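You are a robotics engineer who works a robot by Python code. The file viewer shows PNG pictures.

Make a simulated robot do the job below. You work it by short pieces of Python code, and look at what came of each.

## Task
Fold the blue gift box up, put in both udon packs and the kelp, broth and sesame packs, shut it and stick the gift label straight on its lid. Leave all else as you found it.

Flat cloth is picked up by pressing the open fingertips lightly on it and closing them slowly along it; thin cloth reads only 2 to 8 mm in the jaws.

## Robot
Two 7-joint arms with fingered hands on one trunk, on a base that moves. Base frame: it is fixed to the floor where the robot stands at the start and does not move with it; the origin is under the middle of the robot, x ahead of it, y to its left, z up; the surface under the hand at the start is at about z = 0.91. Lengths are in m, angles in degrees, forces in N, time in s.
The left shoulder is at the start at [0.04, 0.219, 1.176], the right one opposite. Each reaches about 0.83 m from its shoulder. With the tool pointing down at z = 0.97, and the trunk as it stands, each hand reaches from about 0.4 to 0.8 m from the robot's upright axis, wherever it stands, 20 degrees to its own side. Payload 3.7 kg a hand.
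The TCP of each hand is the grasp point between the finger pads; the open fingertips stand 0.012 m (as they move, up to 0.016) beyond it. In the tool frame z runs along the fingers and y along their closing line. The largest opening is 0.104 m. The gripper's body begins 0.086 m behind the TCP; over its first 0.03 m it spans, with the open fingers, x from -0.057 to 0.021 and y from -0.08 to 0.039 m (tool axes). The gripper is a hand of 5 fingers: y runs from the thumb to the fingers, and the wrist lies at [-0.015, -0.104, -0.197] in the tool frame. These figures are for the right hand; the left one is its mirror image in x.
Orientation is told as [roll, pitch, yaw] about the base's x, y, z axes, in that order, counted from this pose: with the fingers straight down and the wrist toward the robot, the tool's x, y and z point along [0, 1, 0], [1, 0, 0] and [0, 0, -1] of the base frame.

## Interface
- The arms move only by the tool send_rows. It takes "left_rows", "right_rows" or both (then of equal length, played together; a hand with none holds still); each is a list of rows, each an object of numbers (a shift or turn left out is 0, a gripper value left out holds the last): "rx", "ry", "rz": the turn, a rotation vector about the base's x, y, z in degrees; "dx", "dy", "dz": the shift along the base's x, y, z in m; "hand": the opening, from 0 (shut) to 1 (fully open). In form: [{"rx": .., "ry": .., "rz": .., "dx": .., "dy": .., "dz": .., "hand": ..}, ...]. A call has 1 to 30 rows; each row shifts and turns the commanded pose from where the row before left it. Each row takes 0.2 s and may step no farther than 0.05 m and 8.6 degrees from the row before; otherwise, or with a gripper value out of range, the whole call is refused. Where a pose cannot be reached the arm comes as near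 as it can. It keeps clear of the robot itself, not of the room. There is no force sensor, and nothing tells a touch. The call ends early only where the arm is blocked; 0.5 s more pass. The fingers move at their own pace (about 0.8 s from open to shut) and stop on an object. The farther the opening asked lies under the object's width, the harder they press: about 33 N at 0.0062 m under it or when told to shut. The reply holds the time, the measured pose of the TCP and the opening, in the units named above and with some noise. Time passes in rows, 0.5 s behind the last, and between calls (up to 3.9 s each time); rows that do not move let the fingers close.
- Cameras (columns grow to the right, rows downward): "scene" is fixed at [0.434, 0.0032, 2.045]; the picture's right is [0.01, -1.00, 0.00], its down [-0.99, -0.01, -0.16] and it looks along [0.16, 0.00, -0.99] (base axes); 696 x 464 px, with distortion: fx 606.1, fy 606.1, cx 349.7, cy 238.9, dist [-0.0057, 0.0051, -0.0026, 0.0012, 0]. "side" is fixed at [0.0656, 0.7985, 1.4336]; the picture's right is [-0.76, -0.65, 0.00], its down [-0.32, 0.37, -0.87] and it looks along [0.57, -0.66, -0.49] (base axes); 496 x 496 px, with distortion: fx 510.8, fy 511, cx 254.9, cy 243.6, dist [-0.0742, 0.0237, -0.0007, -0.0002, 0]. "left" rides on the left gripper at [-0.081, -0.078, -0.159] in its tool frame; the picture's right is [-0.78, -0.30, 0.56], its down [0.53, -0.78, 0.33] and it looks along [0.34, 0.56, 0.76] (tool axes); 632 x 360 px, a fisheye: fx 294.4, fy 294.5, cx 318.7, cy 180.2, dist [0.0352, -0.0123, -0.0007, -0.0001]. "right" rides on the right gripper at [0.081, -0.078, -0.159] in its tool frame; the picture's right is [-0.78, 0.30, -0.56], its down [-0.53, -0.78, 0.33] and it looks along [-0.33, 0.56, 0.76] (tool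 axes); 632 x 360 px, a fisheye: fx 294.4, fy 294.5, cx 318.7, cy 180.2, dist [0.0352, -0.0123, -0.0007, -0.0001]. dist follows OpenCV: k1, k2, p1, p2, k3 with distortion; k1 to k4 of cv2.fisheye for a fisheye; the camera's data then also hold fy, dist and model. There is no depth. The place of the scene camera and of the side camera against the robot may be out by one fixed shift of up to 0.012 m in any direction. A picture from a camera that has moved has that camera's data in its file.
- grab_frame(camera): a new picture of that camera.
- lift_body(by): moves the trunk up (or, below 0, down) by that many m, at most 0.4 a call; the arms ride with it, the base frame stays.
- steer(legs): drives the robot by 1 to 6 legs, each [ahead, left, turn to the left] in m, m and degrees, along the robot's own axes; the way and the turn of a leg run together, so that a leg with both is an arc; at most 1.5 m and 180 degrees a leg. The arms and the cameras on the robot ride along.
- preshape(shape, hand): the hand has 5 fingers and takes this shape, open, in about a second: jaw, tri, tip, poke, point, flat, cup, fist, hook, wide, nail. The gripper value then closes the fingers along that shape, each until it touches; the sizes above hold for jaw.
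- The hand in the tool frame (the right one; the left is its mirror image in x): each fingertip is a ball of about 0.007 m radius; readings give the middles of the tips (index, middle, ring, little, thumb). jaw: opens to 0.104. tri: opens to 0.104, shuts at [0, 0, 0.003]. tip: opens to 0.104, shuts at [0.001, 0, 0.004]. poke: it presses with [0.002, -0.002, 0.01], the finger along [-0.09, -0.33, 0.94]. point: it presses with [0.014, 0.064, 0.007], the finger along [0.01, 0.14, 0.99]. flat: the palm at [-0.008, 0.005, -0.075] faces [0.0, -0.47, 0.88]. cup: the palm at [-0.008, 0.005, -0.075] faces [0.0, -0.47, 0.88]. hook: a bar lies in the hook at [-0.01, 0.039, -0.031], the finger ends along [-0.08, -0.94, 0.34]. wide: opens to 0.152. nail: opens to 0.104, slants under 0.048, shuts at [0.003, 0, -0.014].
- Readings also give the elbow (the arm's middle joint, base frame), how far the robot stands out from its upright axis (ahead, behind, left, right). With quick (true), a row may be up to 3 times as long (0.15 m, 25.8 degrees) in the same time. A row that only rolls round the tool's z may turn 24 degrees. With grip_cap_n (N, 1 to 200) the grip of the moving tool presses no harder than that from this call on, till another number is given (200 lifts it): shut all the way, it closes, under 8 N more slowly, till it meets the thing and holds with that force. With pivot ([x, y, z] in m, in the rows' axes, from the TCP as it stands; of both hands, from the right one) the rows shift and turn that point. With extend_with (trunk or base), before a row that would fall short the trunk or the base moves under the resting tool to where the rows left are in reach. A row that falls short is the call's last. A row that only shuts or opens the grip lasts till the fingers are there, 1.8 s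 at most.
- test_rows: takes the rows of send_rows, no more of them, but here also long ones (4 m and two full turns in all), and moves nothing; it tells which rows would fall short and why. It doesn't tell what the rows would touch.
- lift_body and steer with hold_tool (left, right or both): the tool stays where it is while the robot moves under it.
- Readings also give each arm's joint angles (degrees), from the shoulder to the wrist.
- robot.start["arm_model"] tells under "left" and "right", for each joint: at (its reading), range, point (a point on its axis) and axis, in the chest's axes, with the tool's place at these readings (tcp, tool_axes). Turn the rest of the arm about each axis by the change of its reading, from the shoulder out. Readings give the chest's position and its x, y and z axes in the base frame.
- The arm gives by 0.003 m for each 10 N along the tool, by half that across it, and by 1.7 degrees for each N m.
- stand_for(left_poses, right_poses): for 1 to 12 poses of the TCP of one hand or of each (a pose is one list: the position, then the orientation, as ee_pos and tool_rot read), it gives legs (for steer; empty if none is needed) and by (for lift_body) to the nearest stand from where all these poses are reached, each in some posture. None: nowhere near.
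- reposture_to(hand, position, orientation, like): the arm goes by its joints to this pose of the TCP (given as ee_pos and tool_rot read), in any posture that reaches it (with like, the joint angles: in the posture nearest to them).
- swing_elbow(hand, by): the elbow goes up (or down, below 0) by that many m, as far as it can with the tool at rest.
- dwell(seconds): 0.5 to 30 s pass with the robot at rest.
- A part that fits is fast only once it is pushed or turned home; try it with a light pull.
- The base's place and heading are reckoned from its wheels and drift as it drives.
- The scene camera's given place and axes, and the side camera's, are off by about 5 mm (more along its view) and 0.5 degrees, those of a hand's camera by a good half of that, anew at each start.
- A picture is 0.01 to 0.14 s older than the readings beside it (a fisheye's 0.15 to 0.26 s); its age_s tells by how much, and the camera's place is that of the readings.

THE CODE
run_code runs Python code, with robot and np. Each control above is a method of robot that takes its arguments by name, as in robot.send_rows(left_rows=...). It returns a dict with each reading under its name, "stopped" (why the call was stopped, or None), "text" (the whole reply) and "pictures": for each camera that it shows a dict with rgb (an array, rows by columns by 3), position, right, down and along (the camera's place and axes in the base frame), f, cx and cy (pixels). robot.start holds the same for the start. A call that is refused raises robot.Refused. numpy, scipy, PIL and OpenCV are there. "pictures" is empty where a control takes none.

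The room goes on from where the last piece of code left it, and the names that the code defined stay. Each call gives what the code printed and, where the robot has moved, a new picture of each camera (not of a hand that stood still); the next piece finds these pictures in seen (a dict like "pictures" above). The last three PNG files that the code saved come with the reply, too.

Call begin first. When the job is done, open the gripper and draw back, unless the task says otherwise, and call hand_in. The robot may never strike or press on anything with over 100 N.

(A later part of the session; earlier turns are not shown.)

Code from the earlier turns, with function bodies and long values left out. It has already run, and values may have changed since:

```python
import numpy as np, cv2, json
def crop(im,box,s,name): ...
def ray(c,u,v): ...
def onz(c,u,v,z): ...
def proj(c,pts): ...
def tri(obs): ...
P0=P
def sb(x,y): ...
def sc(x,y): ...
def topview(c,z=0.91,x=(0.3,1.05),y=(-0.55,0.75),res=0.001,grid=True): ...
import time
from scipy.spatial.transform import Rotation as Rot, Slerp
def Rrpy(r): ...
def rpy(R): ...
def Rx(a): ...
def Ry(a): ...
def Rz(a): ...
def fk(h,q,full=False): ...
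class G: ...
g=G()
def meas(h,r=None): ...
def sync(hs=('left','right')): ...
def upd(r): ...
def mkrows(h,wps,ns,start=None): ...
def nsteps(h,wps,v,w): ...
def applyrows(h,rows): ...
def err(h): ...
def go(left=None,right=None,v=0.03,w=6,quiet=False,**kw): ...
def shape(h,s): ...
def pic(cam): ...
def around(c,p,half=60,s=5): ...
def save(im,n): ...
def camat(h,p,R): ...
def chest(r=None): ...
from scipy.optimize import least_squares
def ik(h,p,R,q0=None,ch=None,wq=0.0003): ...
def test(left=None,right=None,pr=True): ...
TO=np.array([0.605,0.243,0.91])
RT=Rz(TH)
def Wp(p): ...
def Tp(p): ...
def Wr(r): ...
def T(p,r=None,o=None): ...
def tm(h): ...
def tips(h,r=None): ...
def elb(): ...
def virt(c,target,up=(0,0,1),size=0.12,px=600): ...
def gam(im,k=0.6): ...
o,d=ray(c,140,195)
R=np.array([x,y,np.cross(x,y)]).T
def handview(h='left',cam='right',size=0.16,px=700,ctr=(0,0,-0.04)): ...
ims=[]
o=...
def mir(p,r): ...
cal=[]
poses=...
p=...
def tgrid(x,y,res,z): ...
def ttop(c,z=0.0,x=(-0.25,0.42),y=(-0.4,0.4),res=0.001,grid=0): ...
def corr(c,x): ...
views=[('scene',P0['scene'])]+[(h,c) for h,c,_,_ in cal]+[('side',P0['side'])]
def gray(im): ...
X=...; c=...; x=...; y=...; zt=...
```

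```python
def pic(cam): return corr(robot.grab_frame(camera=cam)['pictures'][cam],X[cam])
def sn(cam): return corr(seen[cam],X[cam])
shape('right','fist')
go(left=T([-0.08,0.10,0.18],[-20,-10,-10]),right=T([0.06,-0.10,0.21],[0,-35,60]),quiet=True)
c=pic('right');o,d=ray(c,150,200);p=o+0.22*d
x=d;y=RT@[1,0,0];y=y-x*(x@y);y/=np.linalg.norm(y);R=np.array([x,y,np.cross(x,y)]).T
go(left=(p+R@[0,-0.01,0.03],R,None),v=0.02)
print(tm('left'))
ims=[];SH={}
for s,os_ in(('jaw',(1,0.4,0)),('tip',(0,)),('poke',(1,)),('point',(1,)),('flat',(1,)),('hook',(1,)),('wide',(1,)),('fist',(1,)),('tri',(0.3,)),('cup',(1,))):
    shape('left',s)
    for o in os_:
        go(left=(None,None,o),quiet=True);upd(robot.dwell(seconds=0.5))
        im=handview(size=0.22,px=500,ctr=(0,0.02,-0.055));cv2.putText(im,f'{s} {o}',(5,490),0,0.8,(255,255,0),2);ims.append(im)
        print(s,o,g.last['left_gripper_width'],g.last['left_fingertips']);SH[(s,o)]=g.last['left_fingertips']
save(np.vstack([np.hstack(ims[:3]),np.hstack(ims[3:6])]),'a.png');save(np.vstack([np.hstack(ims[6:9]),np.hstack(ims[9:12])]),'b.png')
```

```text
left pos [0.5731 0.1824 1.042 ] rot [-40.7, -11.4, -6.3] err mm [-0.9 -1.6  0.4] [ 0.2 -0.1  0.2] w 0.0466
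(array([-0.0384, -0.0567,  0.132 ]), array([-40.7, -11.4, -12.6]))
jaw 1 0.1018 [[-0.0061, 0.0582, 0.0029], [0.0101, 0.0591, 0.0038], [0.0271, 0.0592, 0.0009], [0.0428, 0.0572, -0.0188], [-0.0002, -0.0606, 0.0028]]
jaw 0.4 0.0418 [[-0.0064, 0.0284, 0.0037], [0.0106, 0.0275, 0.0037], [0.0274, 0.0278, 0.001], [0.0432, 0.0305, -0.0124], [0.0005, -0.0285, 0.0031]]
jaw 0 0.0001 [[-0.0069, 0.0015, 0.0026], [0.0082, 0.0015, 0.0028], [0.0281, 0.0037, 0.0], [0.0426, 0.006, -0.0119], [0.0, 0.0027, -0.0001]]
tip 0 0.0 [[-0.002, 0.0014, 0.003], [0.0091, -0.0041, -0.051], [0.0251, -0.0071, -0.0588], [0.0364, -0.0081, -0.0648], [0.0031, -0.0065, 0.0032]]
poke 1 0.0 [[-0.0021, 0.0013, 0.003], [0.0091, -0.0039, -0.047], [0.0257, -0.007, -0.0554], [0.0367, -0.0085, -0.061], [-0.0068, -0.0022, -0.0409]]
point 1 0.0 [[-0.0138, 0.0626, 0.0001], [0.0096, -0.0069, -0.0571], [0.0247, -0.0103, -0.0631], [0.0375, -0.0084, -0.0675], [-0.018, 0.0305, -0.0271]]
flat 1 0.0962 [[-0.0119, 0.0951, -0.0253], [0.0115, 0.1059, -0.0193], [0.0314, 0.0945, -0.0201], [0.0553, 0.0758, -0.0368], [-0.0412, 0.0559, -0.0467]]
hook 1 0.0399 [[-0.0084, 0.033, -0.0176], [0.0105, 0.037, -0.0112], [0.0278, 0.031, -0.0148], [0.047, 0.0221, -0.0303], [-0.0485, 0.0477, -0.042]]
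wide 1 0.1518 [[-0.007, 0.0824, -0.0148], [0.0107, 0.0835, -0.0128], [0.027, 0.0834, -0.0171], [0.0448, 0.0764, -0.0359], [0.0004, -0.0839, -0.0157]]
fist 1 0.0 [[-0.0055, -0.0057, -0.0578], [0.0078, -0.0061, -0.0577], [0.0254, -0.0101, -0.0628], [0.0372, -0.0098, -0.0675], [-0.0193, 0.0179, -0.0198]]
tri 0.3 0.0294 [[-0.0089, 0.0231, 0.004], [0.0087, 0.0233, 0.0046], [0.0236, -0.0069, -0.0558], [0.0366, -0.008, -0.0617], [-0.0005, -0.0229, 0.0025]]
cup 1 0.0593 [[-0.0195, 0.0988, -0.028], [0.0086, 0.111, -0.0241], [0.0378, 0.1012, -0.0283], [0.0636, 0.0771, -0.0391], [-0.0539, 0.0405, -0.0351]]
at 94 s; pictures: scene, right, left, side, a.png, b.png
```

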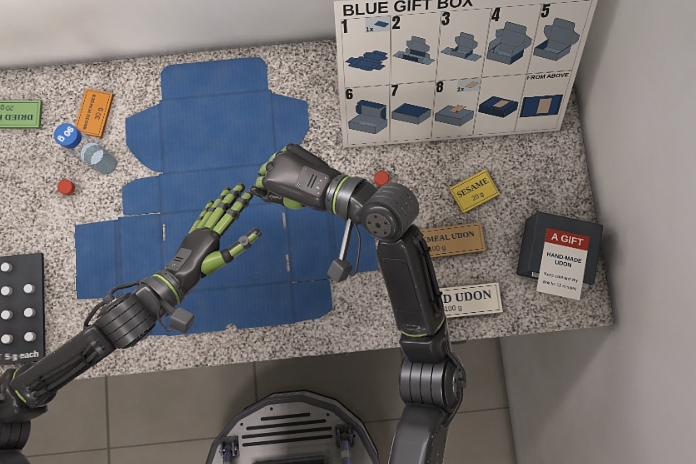

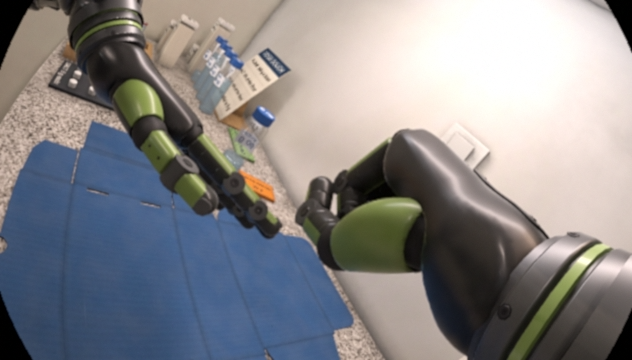

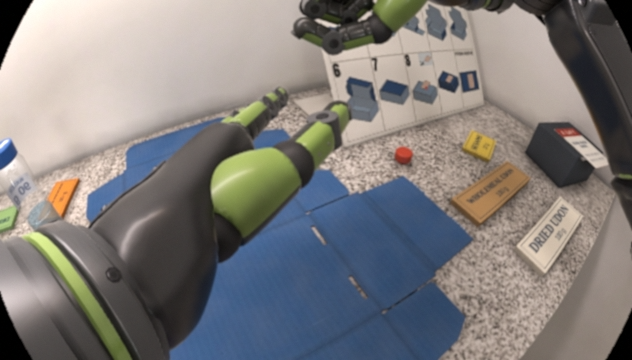

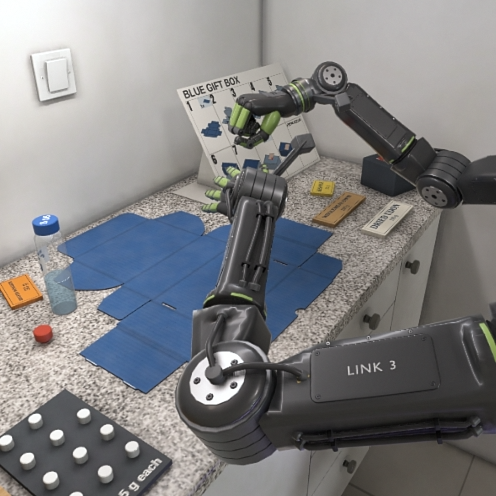

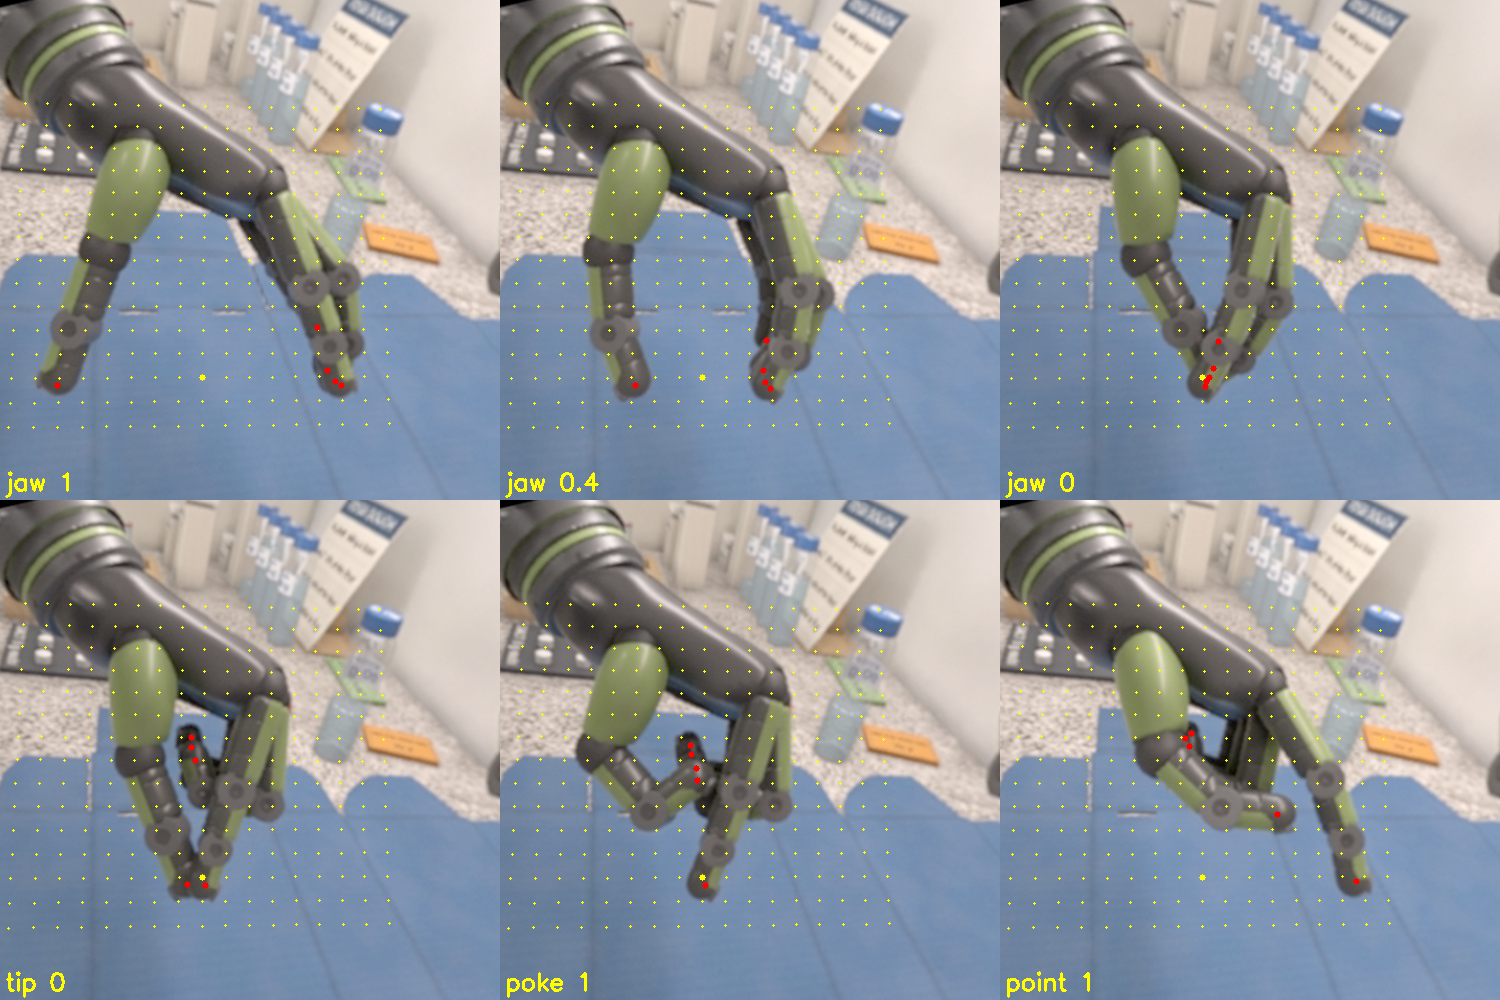

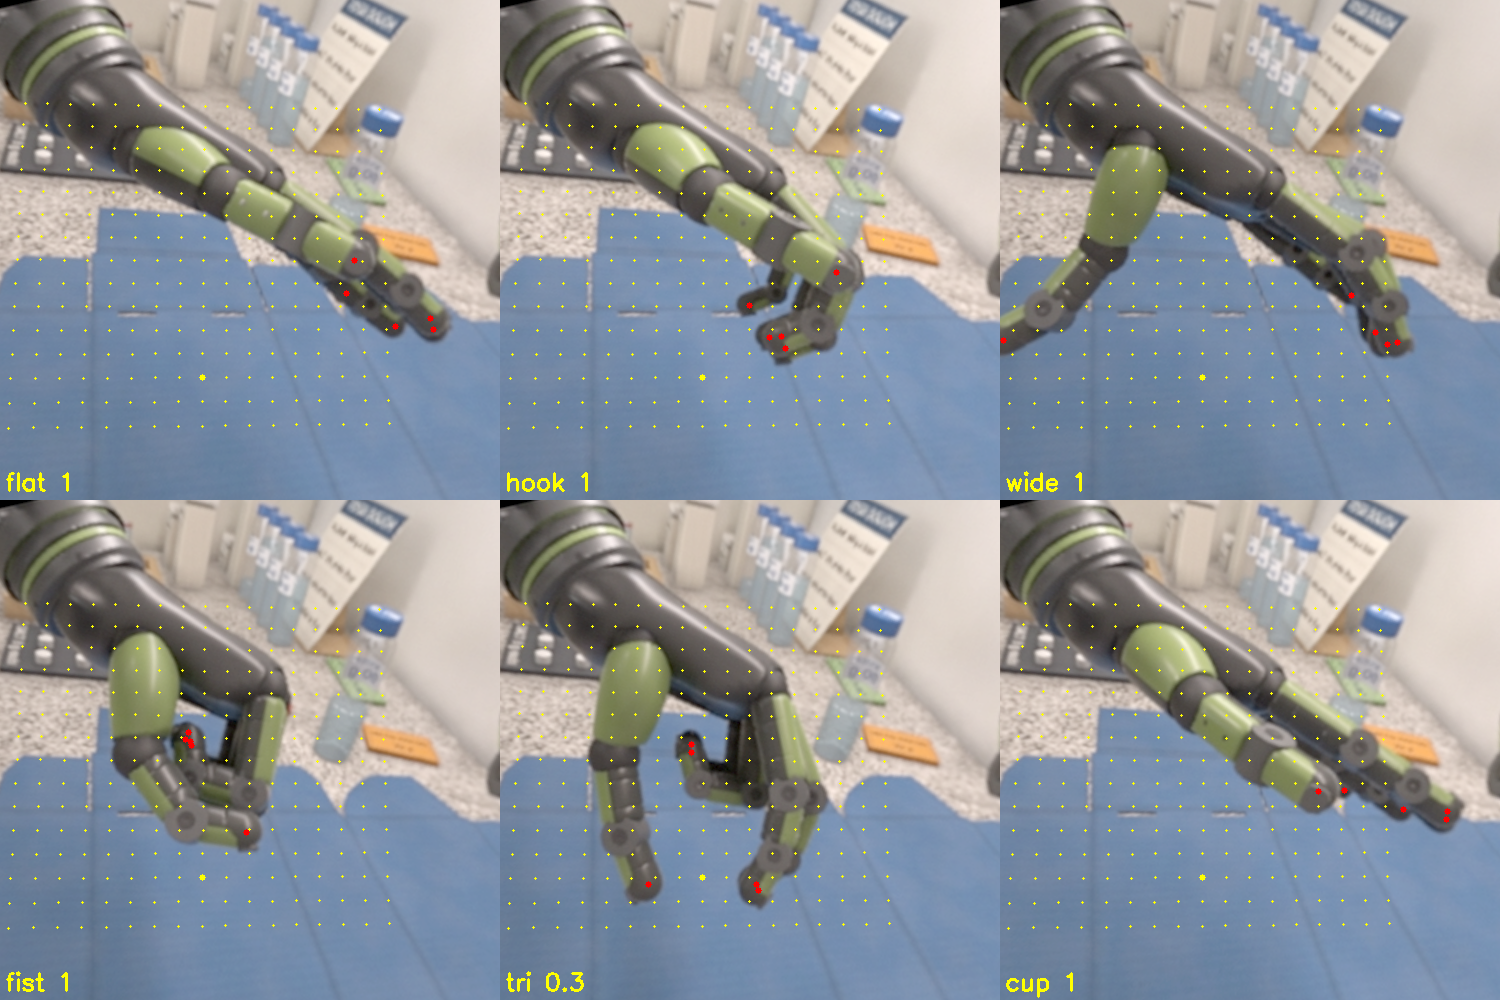

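```python
BX=dict(x=0.002,y=0.0065,yaw=-0.2,z=0.001)
ANG0=dict(F=0,B=0,L=0,R=0,Ls=0,Rs=0,Li=0,Ri=0,FL=0,FR=0,BL=0,BR=0,lid=0,tuck=0,DL=0,DR=0)
def H(R=np.eye(3),t=(0,0,0)):
    M=np.eye(4);M[:3,:3]=R;M[:3,3]=t;return M
def child(M,pos,dirdeg,ang): return M@H(Rz(dirdeg),(pos[0],pos[1],0))@H(Ry(-ang))
def rect(l,w,w2=None): w2=w2 or w; return [(0,-w),(l,-w2),(l,w2),(0,w)]
def panels(bx=None,**a):
    bx=bx or BX;A=dict(ANG0);A.update(a);out={}
    M=H(Rz(bx['yaw']),(bx['x'],bx['y'],bx['z']))
    out['base']=(M,[(-.077,-.1205),(.077,-.1205),(.077,.1205),(-.077,.1205)])
    F=child(M,(-.077,0),180,A['F']);out['F']=(F,rect(.076,.1185))
    B=child(M,(.077,0),0,A['B']);out['B']=(B,rect(.0786,.1185))
    for nm,Pn,s in(('FL',F,-1),('FR',F,1),('BL',B,1),('BR',B,-1)):
        out[nm]=(child(Pn,(0,s*.1185),90*s,A[nm]),[(x,-s*y) for x,y in[(0,.003),(.0715,.004),(.0715,.060),(.046,.072),(0,.074)]])
    for nm,s in(('L',1),('R',-1)):
        Sd=child(M,(0,s*.1205),90*s,A[nm]);out[nm]=(Sd,rect(.079,.078))
        Sp=child(Sd,(.079,0),0,A[nm+'s']);out[nm+'s']=(Sp,rect(.008,.073))
        out[nm+'i']=(child(Sp,(.008,0),0,A[nm+'i']),rect(.075,.073,.0705))
    Ld=child(B,(.0786,0),0,A['lid']);out['lid']=(Ld,rect(.149,.110))
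    out['tuck']=(child(Ld,(.149,0),0,A['tuck']),[(0,-.105),(.053,-.105),(.066,-.099),(.0715,-.086),(.0715,.086),(.066,.099),(.053,.105),(0,.105)])
    for nm,s in(('DL',1),('DR',-1)):
        out[nm]=(child(Ld,(0,s*.110),90*s,A[nm]),[(x,-s*y) for x,y in[(0,.004),(.02,.007),(.04,.024),(.057,.046),(.068,.067),(.068,.119),(0,.141)]])
    return out
def ppts(pn): M,poly=pn;return np.array([(M@[x,y,0,1])[:3] for x,y in poly])
def TW(p): return np.atleast_2d(p)@RT.T+TO
def overlay(c,pan,ctr=(0,0,0.04),size=0.5,px=800,up=None,only=None,g_=0.75,extra=None):
    if up is None: up=RT@[1,0,0] if (np.array(c['position'])-Wp(ctr))[2]>0.8 else (0,0,1)
    im,pf,inv=virt(c,Wp(ctr),up=up,size=size,px=px);im=gam(im,g_)
    for k,pn in (pan or {}).items():
        if only and k not in only: continue
        cv2.polylines(im,[np.round(pf(TW(ppts(pn)))*8).astype(np.int32)],True,(255,255,0),1,cv2.LINE_AA,3)
    if extra is not None:
        for u,v in pf(TW(extra)): cv2.circle(im,(int(u),int(v)),3,(255,0,0),-1)
    g.inv=inv;g.pf=pf
    return im
def settle(h,tgt,n=2):
    p,R=tgt[0],tgt[1]
    for i in range(n):
        pm,Rm=meas(h);pc,Rc=g.cmd[h]
        dp=p-pm;dR=R@Rm.T
        if np.linalg.norm(dp)<0.0005 and Rot.from_matrix(dR).magnitude()<0.006: break
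        go(**{h:(pc+dp,dR@Rc,None)},quiet=True)
def rel(d=None,rot=None,o=None,h=None):
    p,R=g.cmd[h]
    return (p+(RT@np.array(d,float) if d is not None else 0),(RT@Rot.from_rotvec(rot,degrees=True).as_matrix()@RT.T@R) if rot is not None else R,o)
def mv(h,d=None,rot=None,o=None,**kw): return go(**{h:rel(d,rot,o,h)},**kw)
def at(tip,r,pt,o=None):
    R=Wr(r) if np.ndim(r)==1 else RT@r
    return (Wp(pt)-R@np.array(tip,float),R,o)
POKE={'right':np.array([0.002,0.001,0.003]),'left':np.array([-0.002,0.001,0.003])}
NTH=np.array([0,-0.031,-0.014]);NIX=np.array([0,0.031,-0.014])
go(left=T([-0.12,0.12,0.12],[0,-3,-5]),quiet=True)
shape('left','nail');shape('right','poke')
L=at(NTH,[0,-2,0],[-0.168,0.07,0.03],0.45);Rr=at(POKE['right'],[0,-12,70],[0.035,-0.06,0.03])
test(left=L,right=Rr)
go(left=L,right=Rr);settle('left',L);settle('right',Rr)
print(tips('left'),tips('right'),elb())
save(overlay(pic('scene'),panels(),ctr=(0.08,0,0),size=0.65,px=900),'a.png')
```

```text
every row is in reach
left fingertips at the last pose, as now bent (base frame): [[0.519, 0.303, 0.927], [0.453, 0.304, 0.974], [0.448, 0.32, 0.982], [0.446, 0.331, 0.989], [0.402, 0.29, 0.924]]
right fingertips at the last pose, as now bent (base frame): [[0.644, 0.186, 0.942], [0.652, 0.169, 0.989], [0.666, 0.161, 0.997], [0.677, 0.155, 1.002], [0.637, 0.175, 0.983]]
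left pos [0.4599 0.2965 0.9262] rot [0.0, -2.3, 6.4] err mm [-1.7 -1.1 -0.9] [ 0.  -0.3  0.1] w 0.0445
right pos [0.6465 0.1834 0.9443] rot [0.1, -12.4, 76.3] err mm [-1.4 -1.8  1.6] [0.4 0.  0. ] w 0.0001
[[-0.1075  0.0696  0.0316]
 [-0.143   0.0799  0.0633]
 [-0.1472  0.0958  0.0714]
 [-0.1479  0.1079  0.076 ]
 [-0.1692  0.0702  0.0283]] [[ 0.0331 -0.0625  0.0306]
 [ 0.0389 -0.0784  0.0792]
 [ 0.0526 -0.0884  0.086 ]
 [ 0.0622 -0.0957  0.0938]
 [ 0.0252 -0.0712  0.0741]] {'left': array([-0.2869,  0.3778,  0.1905]), 'right': array([-0.2713, -0.2953,  0.1336])}
at 104 s; pictures: scene, right, left, side, a.png
```

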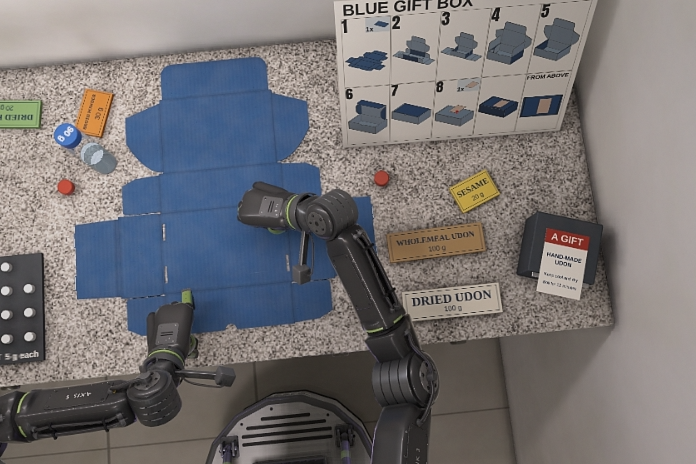

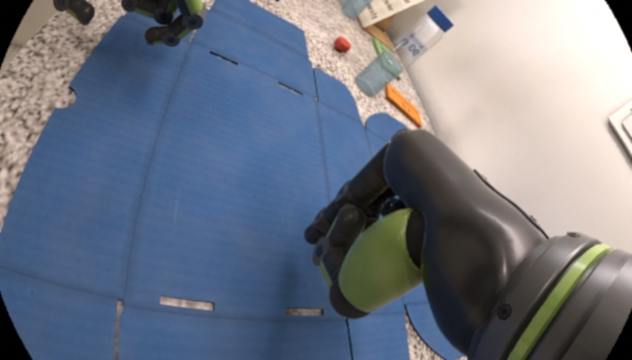

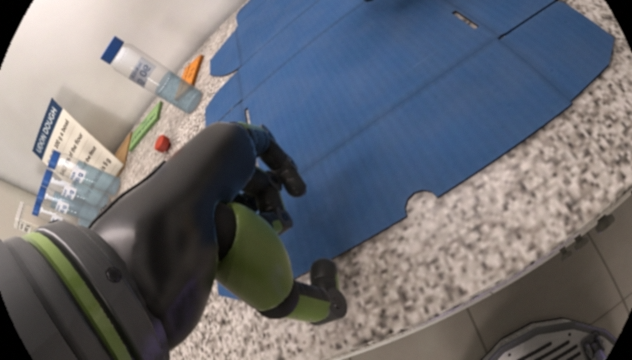

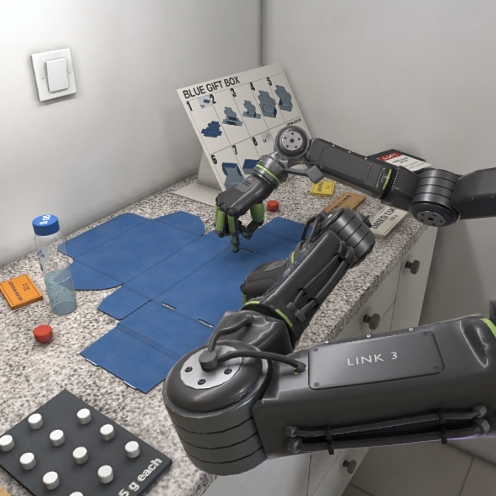

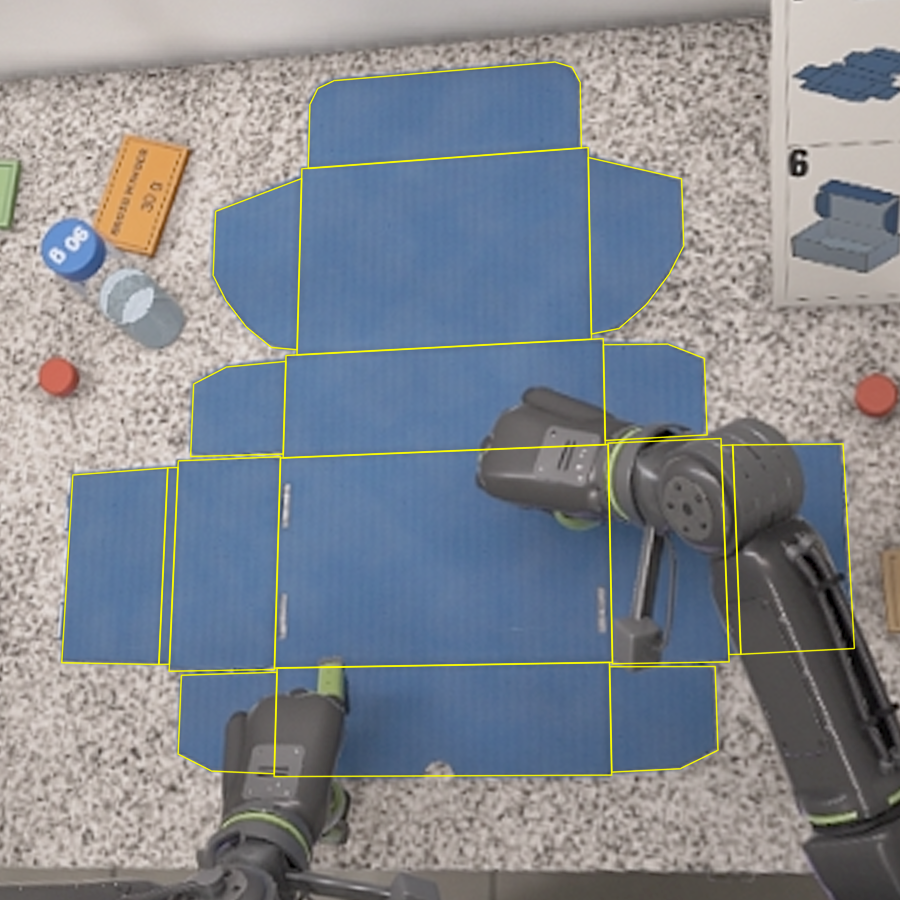

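```python
def probe(h,d,n,idx=(0,4),stop=None):
    out=[];e0=err(h)[0]@RT
    for i in range(n):
        mv(h,d,quiet=True);e=err(h)[0]@RT-e0;tp=tips(h)
        print(i,'tcp',Tp(meas(h)[0]),'e',e.round(1),'er',(err(h)[1]@RT).round(1),'tips',tp[list(idx)].ravel())
        if stop and -e@np.array(d)/np.linalg.norm(d)>stop: break
mv('right',[0,0,-0.016],v=0.01);mv('left',[0,0,-0.015],v=0.01)
probe('right',[0,0,-0.001],10,(0,),1.8)
probe('left',[0,0,-0.001],8,(0,4),0.8)
```

```text
right pos [0.6482 0.1838 0.9273] rot [0.0, -11.8, 76.3] err mm [-1.3 -1.7  2.7] [0.  0.1 0. ] w 0.0001
left pos [0.4603 0.2972 0.9121] rot [0.0, -2.1, 6.3] err mm [-2.6 -2.2  0.8] [ 0.1 -0.1  0.1] w 0.0446
0 tcp [ 0.0366 -0.0636  0.0161] e [ 1.5 -0.4  0.4] er [0.  0.1 0. ] tips [ 0.0349 -0.0635  0.0124]
1 tcp [ 0.0357 -0.0627  0.0139] e [ 0.6  0.5 -0.8] er [0.  0.1 0. ] tips [ 0.0339 -0.0626  0.0102]
2 tcp [ 0.0357 -0.0626  0.0139] e [0.6 0.6 0.2] er [0.  0.1 0. ] tips [ 0.034  -0.0625  0.0102]
3 tcp [ 0.0365 -0.0626  0.013 ] e [1.3 0.7 0.3] er [0.  0.1 0. ] tips [ 0.0347 -0.0625  0.0093]
4 tcp [ 0.036  -0.0624  0.0134] e [0.8 0.8 1.7] er [ 0.1 -0.   0. ] tips [ 0.0337 -0.0605  0.0097]
5 tcp [ 0.0365 -0.0627  0.0124] e [1.4 0.6 1.7] er [0.1 0.1 0. ] tips [ 0.0352 -0.0617  0.01  ]
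6 tcp [ 0.0365 -0.0627  0.0125] e [1.4 0.6 2.8] er [0.2 0.  0. ] tips [ 0.0352 -0.0617  0.0101]
0 tcp [-0.1381  0.0695  0.0013] e [ 0.9 -0.9  0.6] er [ 0.1 -0.2  0.1] tips [-0.1083  0.0681  0.0166 -0.17    0.0687  0.0133]
1 tcp [-0.1373  0.0697  0.0006] e [ 1.7 -0.7  0.9] er [ 0.1 -0.2  0.1] tips [-0.1074  0.0683  0.0159 -0.1692  0.0689  0.0126]
at 110 s; pictures: scene, right, left, side
```

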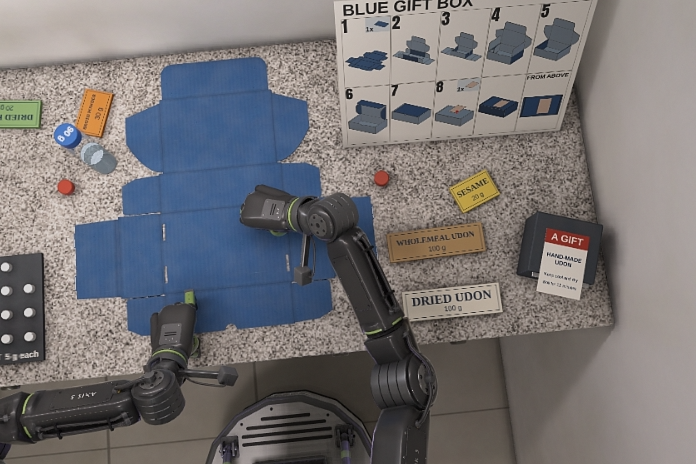

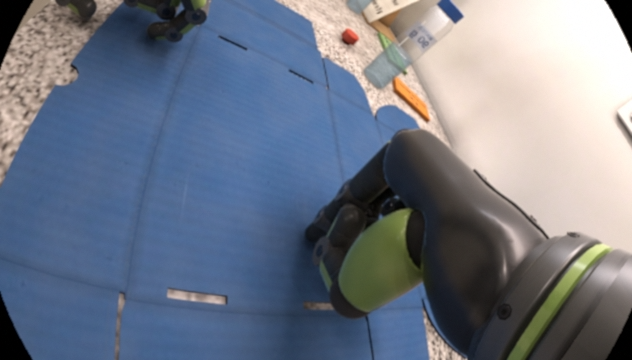

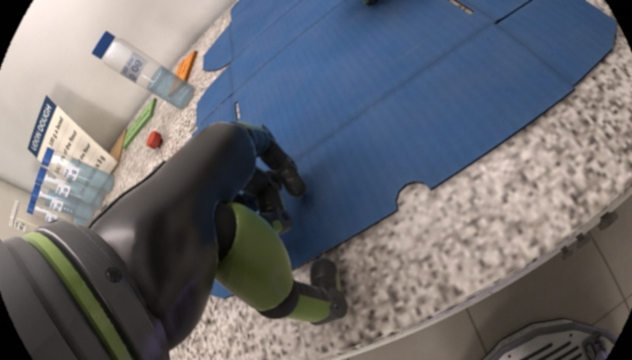

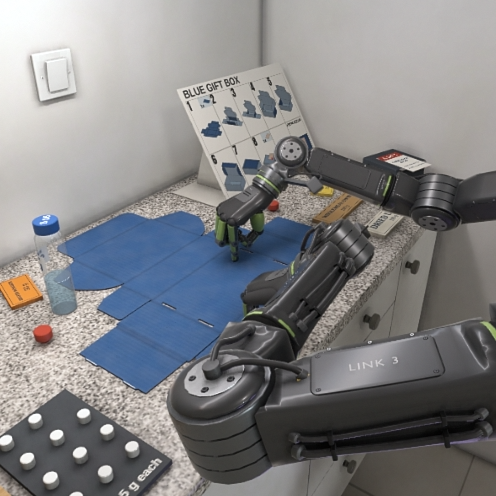

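```python
mv('right',[0,0,-0.001],quiet=True)
probe('left',[0,0,-0.001],8,(0,4),2.0)
print(g.last['left_fingertips'],g.last['right_fingertips'][0])
save(overlay(pic('left'),None,ctr=(-0.15,0.07,0),size=0.12,px=700),'a.png')
```

```text
0 tcp [-0.1378  0.0714 -0.0006] e [-0.4  1.6 -0.2] er [ 0.1 -0.2  0.1] tips [-0.108   0.07    0.0147 -0.1697  0.0706  0.0114]
1 tcp [-0.1368  0.0708 -0.0021] e [ 0.6  1.  -0.7] er [ 0.1 -0.2  0.1] tips [-0.1069  0.0694  0.0132 -0.1686  0.07    0.0099]
2 tcp [-0.1382  0.0705 -0.003 ] e [-0.8  0.7 -0.6] er [ 0.1 -0.2  0.1] tips [-0.1084  0.0691  0.0123 -0.1701  0.0697  0.009 ]
3 tcp [-0.138   0.0691 -0.0048] e [-0.6 -0.7 -1.4] er [ 0.1 -0.2  0.1] tips [-0.1081  0.0677  0.0105 -0.1698  0.0683  0.0072]
4 tcp [-0.1383  0.0692 -0.0052] e [-1.  -0.6 -0.8] er [ 0.1 -0.3  0.1] tips [-0.1084  0.0689  0.0095 -0.1702  0.0684  0.0067]
5 tcp [-0.1364  0.0702 -0.0049] e [0.9 0.4 0.5] er [ 0.1 -0.4  0. ] tips [-0.1065  0.0698  0.0099 -0.1683  0.0694  0.007 ]
6 tcp [-0.1363  0.0702 -0.005 ] e [1.  0.4 1.4] er [-0.  -0.4 -0. ] tips [-0.1071  0.0693  0.01   -0.1682  0.0695  0.0069]
7 tcp [-0.136   0.0701 -0.005 ] e [1.3 0.3 2.4] er [-0.  -0.4  0.1] tips [-0.1068  0.0692  0.01   -0.168   0.0693  0.0069]
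[[-0.0009, 0.0298, -0.0138], [0.0089, -0.0039, -0.0472], [0.0248, -0.0077, -0.0554], [0.0369, -0.0083, -0.0601], [-0.0008, -0.0314, -0.0132]] [0.0022, -0.0002, 0.0031]
at 115 s; pictures: scene, left, side, a.png
```

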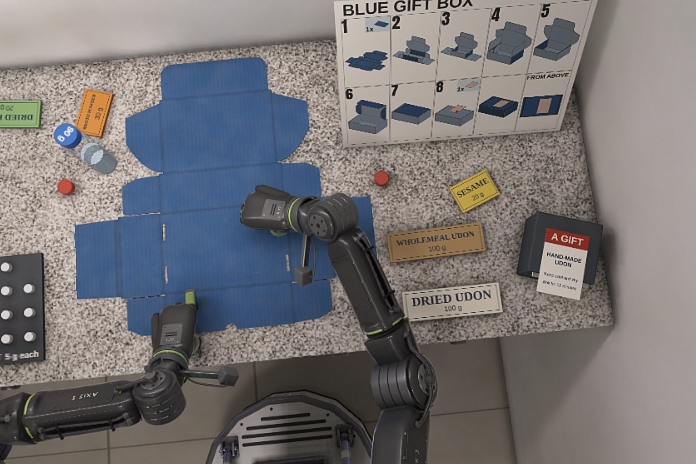

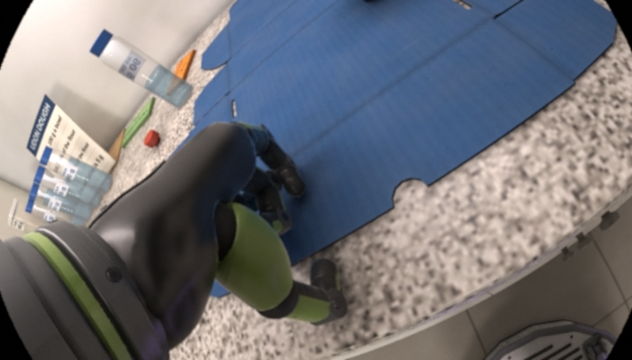

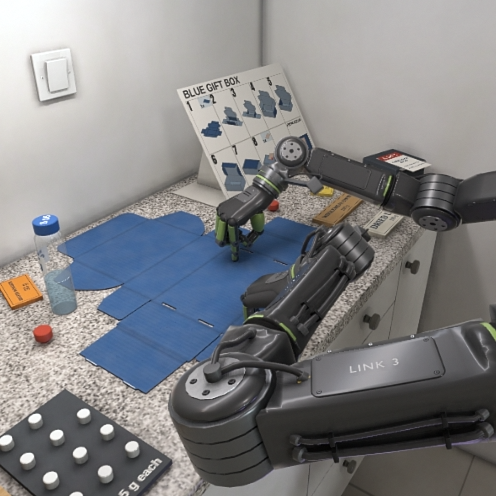

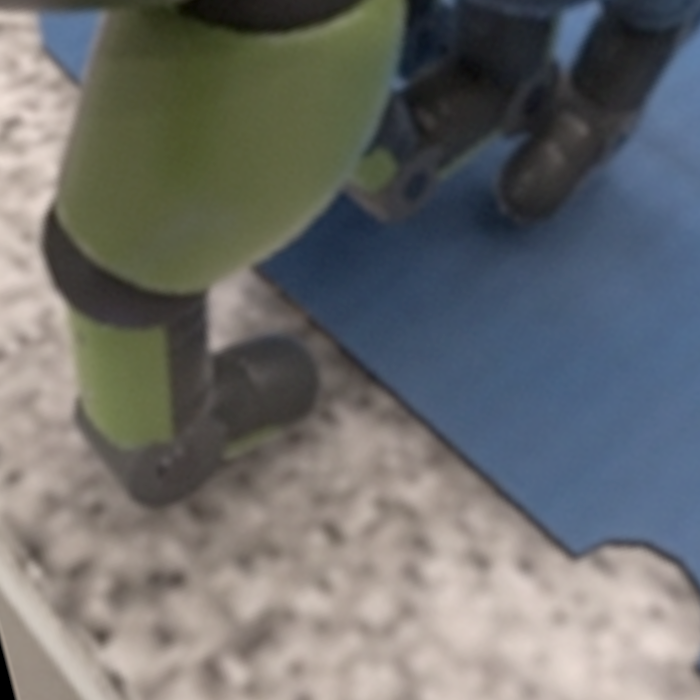

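```python
def about(h,pt,rot,d=(0,0,0),o=None,frm=None):
    p,R=frm or g.cmd[h];Q=RT@Rot.from_rotvec(rot,degrees=True).as_matrix()@RT.T;c=Wp(pt)
    return (c+Q@(p-c)+RT@np.array(d,float),Q@R,o)
go(left=about('left',tips('left')[4],[0,-1.5,0],[0,0,0.001]))
probe('left',[0.002,0,0],8,(0,4),3.5)
save(overlay(pic('left'),None,ctr=(-0.15,0.07,0),size=0.12,px=700),'a.png')
```

```text
left pos [0.4619 0.2976 0.9053] rot [0.3, -3.7, 6.2] err mm [-1.4 -1.8  2.2] [ 0.4 -0.2  0. ] w 0.0456
0 tcp [-0.1368  0.0697 -0.005 ] e [-2.5 -0.2 -0.3] er [ 0.4 -0.1  0. ] tips [-0.1078  0.0684  0.0115 -0.1695  0.0689  0.0072]
1 tcp [-0.1328  0.0699 -0.0048] e [-0.6 -0.1 -0.1] er [0.4 0.  0.2] tips [-0.1038  0.0687  0.0117 -0.1655  0.069   0.0074]
2 tcp [-0.1307  0.0701 -0.0035] e [-0.5  0.1  1.2] er [ 0.3 -0.   0.1] tips [-0.1013  0.0689  0.0129 -0.162   0.0688  0.0088]
3 tcp [-0.1284  0.0699 -0.005 ] e [-0.2 -0.1 -0.3] er [ 0.4 -0.   0.1] tips [-0.0991  0.0687  0.0114 -0.1593  0.0685  0.0085]
4 tcp [-0.1269  0.0704 -0.0048] e [-0.7  0.4 -0.1] er [0.4 0.1 0. ] tips [-0.0967  0.0697  0.0112 -0.1597  0.07    0.0075]
5 tcp [-0.1262  0.0702 -0.0054] e [-1.9  0.2 -0.7] er [0.4 0.1 0. ] tips [-0.0966  0.0689  0.0104 -0.1589  0.0699  0.0069]
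6 tcp [-0.1257  0.0702 -0.0055] e [-3.4  0.2 -0.8] er [0.4 0.2 0. ] tips [-0.0961  0.069   0.0102 -0.1584  0.0699  0.0068]
7 tcp [-0.1241  0.0708 -0.0051] e [-3.8  0.9 -0.4] er [0.3 0.2 0. ] tips [-0.0945  0.0696  0.0106 -0.1549  0.0695  0.0081]
at 121 s; pictures: scene, left, side, a.png
```

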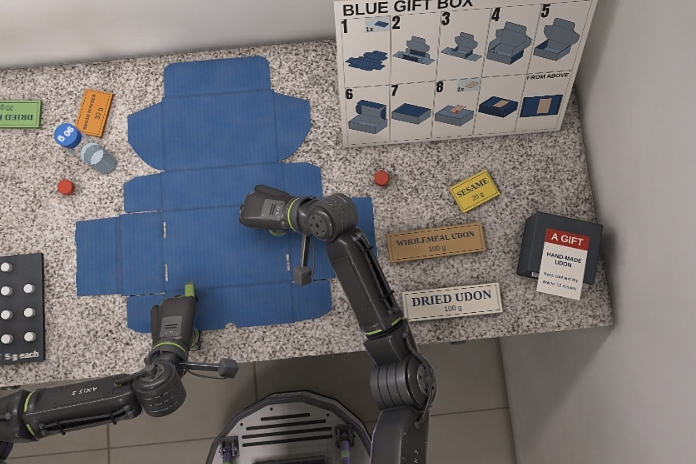

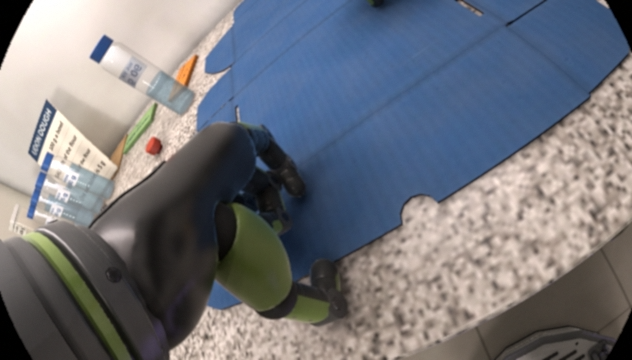

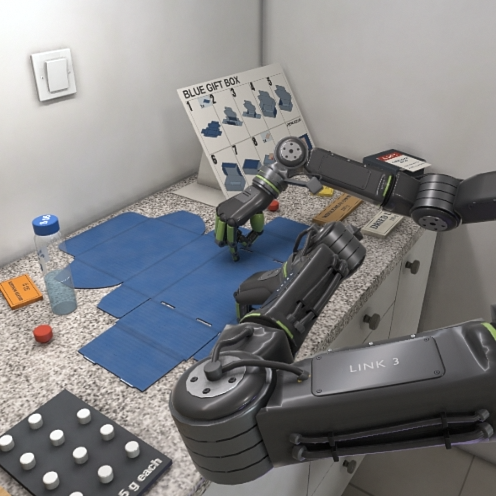

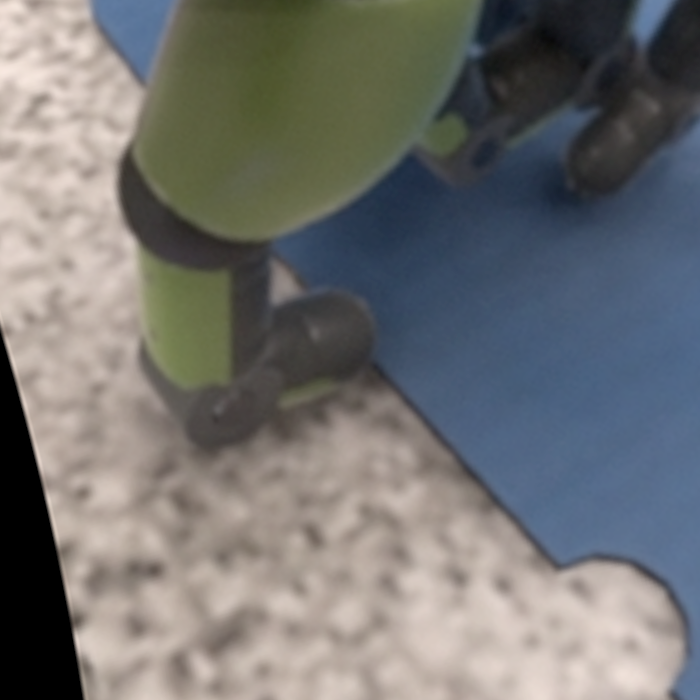

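```python
probe('left',[0.0004,0,0.003],4,(0,4))
save(overlay(pic('left'),None,ctr=(-0.15,0.05,0),size=0.16,px=700),'a.png')
```

```text
0 tcp [-0.1204  0.0689 -0.0043] e [ 3.3 -1.9 -2.2] er [0.5 0.2 0. ] tips [-0.0908  0.0677  0.0114 -0.1512  0.0676  0.0089]
1 tcp [-0.1201  0.0705 -0.0002] e [ 3.2 -0.3 -1.1] er [ 0.4 -0.   0.1] tips [-0.0906  0.0693  0.0156 -0.1514  0.0688  0.0133]
2 tcp [-0.1187  0.0702  0.0042] e [ 4.2 -0.7  0.3] er [ 0.4 -0.   0.1] tips [-0.0892  0.069   0.02   -0.1502  0.069   0.0165]
3 tcp [-0.1199  0.0695  0.0063] e [ 2.6 -1.4 -0.6] er [ 0.4 -0.   0.1] tips [-0.0904  0.0683  0.0221 -0.1514  0.0683  0.0186]
at 124 s; pictures: scene, left, side, a.png
```

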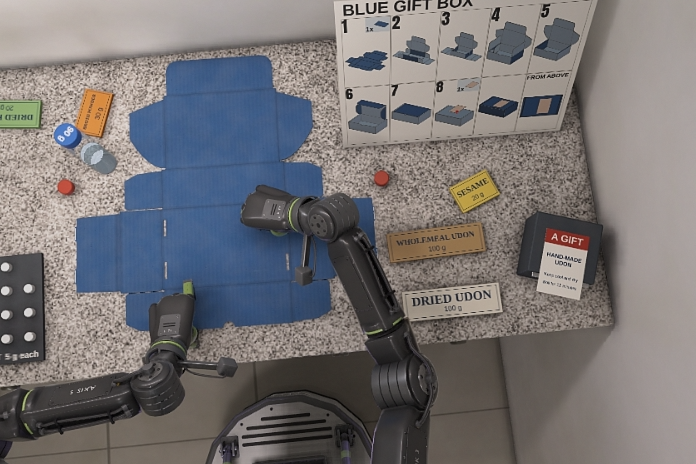

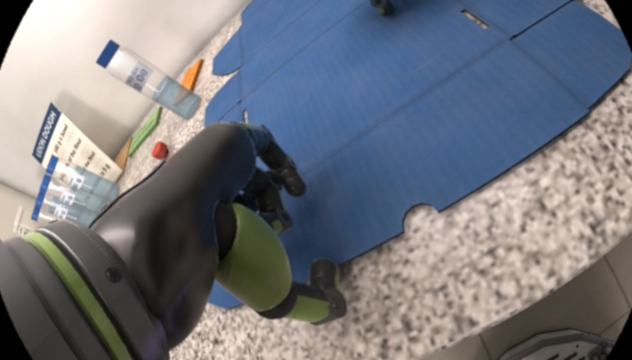

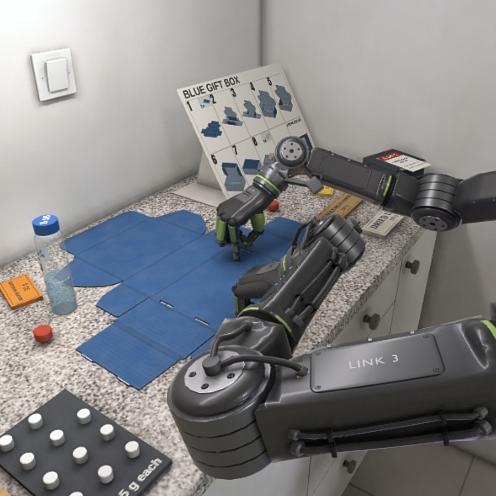

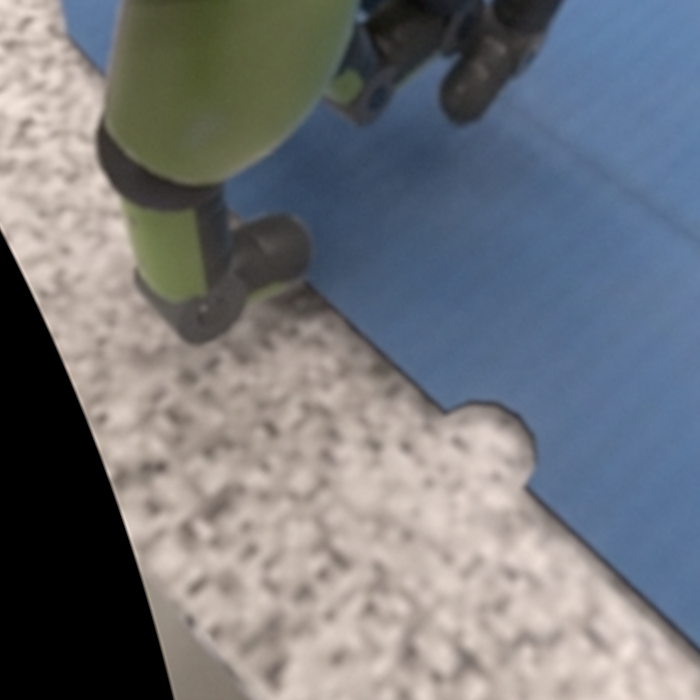

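```python
from scipy.optimize import minimize
def classes(c):
    im=c['rgb'].astype(np.float32);b=cv2.GaussianBlur(im,(0,0),0.7);r,gn,bl=b[...,0],b[...,1],b[...,2]
    s=(bl-r)/(bl+r+10)
    blue=(s>0.17)&(bl>gn*1.12)&(bl>38)
    br=cv2.GaussianBlur(r,(0,0),1.5)
    bg=(s<0.02)&(br>112)&(r>=gn*0.98)
    return blue,bg
def dense(P,n=6):
    Q=np.roll(P,-1,0);t=np.arange(n)[None,:,None]/n
    return (P[:,None]*(1-t)+Q[:,None]*t).reshape(-1,3)
def rmask(c,pan,ss=2):
    h,w=c['rgb'].shape[:2];m=np.zeros((h*ss,w*ss),np.uint8)
    for k,pn in pan.items():
        uv=proj(c,TW(dense(ppts(pn))));uv=np.clip((uv+.5)*ss-.5,-3000,5000)
        cv2.fillPoly(m,[np.round(uv*16).astype(np.int32)],255,cv2.LINE_AA,4)
    return cv2.resize(m,(w,h),interpolation=cv2.INTER_AREA).astype(np.float32)/255
ANG=dict(ANG0)
def cur(**k):
    a=dict(ANG);a.update(k);return panels(BX,**a)
def fit(cams,keys,commit=True,pr=True,tie=None):
    cl=[classes(c) for c in cams]
    sc={k:(0.002 if k in('x','y','z') else 1 if k=='yaw' else 5) for k in keys}
    x0=np.array([(BX[k] if k in BX else ANG[k])/sc[k] for k in keys],float)
    def unpack(x):
        b=dict(BX);a=dict(ANG)
        for k,v in zip(keys,x): (b if k in BX else a)[k]=float(v*sc[k])
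        return b,a
    def cost(x):
        b,a=unpack(x);pan=panels(b,**a);e=0
        for c,(blue,bg) in zip(cams,cl):
            m=rmask(c,pan);e+=(1-m[blue]).sum()+m[bg].sum()
        return e
    x=x0.copy();f=cost(x);f0=f
    for stp in(3,1.5,0.7,0.3,0.12):
        for it in range(6):
            imp=False
            for i in range(len(x)):
                for s in(1,-1):
                    ok=False
                    while True:
                        y=x.copy();y[i]+=s*stp;fy=cost(y)
                        if fy<f-0.5: x,f=y,fy;imp=ok=True
                        else: break
                    if ok:break
            if not imp:break
    b,a=unpack(x)
    if pr: print('fit',{k:round((b if k in BX else a)[k],4 if k in 'xyz' else 1) for k in keys},'cost',round(f0),'->',round(f))
    if commit: BX.update(b);ANG.update(a)
def allc(names=('scene','side','left','right')): return [pic(n) for n in names]
def show(cams,ctr=None,size=0.55,px=600,name='a.png',pan=True,only=None):
    ctr=ctr if ctr is not None else (BX['x'],BX['y'],0.04)
    ims=[]
    for c in cams:
        if c['model']=='fisheye':
            im=gam(cv2.resize(c['rgb'],None,fx=px/360*0.75,fy=px/360*0.75,interpolation=cv2.INTER_CUBIC),0.75);s=px/360*0.75
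            if pan:
              for k,pn in cur().items():
                if only and k not in only: continue
                cv2.polylines(im,[np.round(np.clip((proj(c,TW(dense(ppts(pn))))+.5)*s-.5,-3000,5000)*8).astype(np.int32)],True,(255,255,0),1,cv2.LINE_AA,3)
        else: im=overlay(c,cur() if pan else None,ctr=ctr,size=size,px=px,only=only)
        ims.append(im)
    a=[i for i,c in zip(ims,cams) if c['model']!='fisheye'];b=[i for i,c in zip(ims,cams) if c['model']=='fisheye']
    rows=[np.hstack(x) for x in(a,b) if x];w=max(r.shape[1] for r in rows)
    save(np.vstack([np.pad(r,((0,0),(0,w-r.shape[1]),(0,0))) for r in rows]),name)
cs=allc();t=time.time()
fit(cs,['x','y','yaw','F']);print(time.time()-t)
show(cs)
```

```text
fit {'x': 0.0056, 'y': 0.0063, 'yaw': -2.0, 'F': 2.1} cost 10988 -> 6411
3.6647181510925293
at 124 s; pictures: a.png
```

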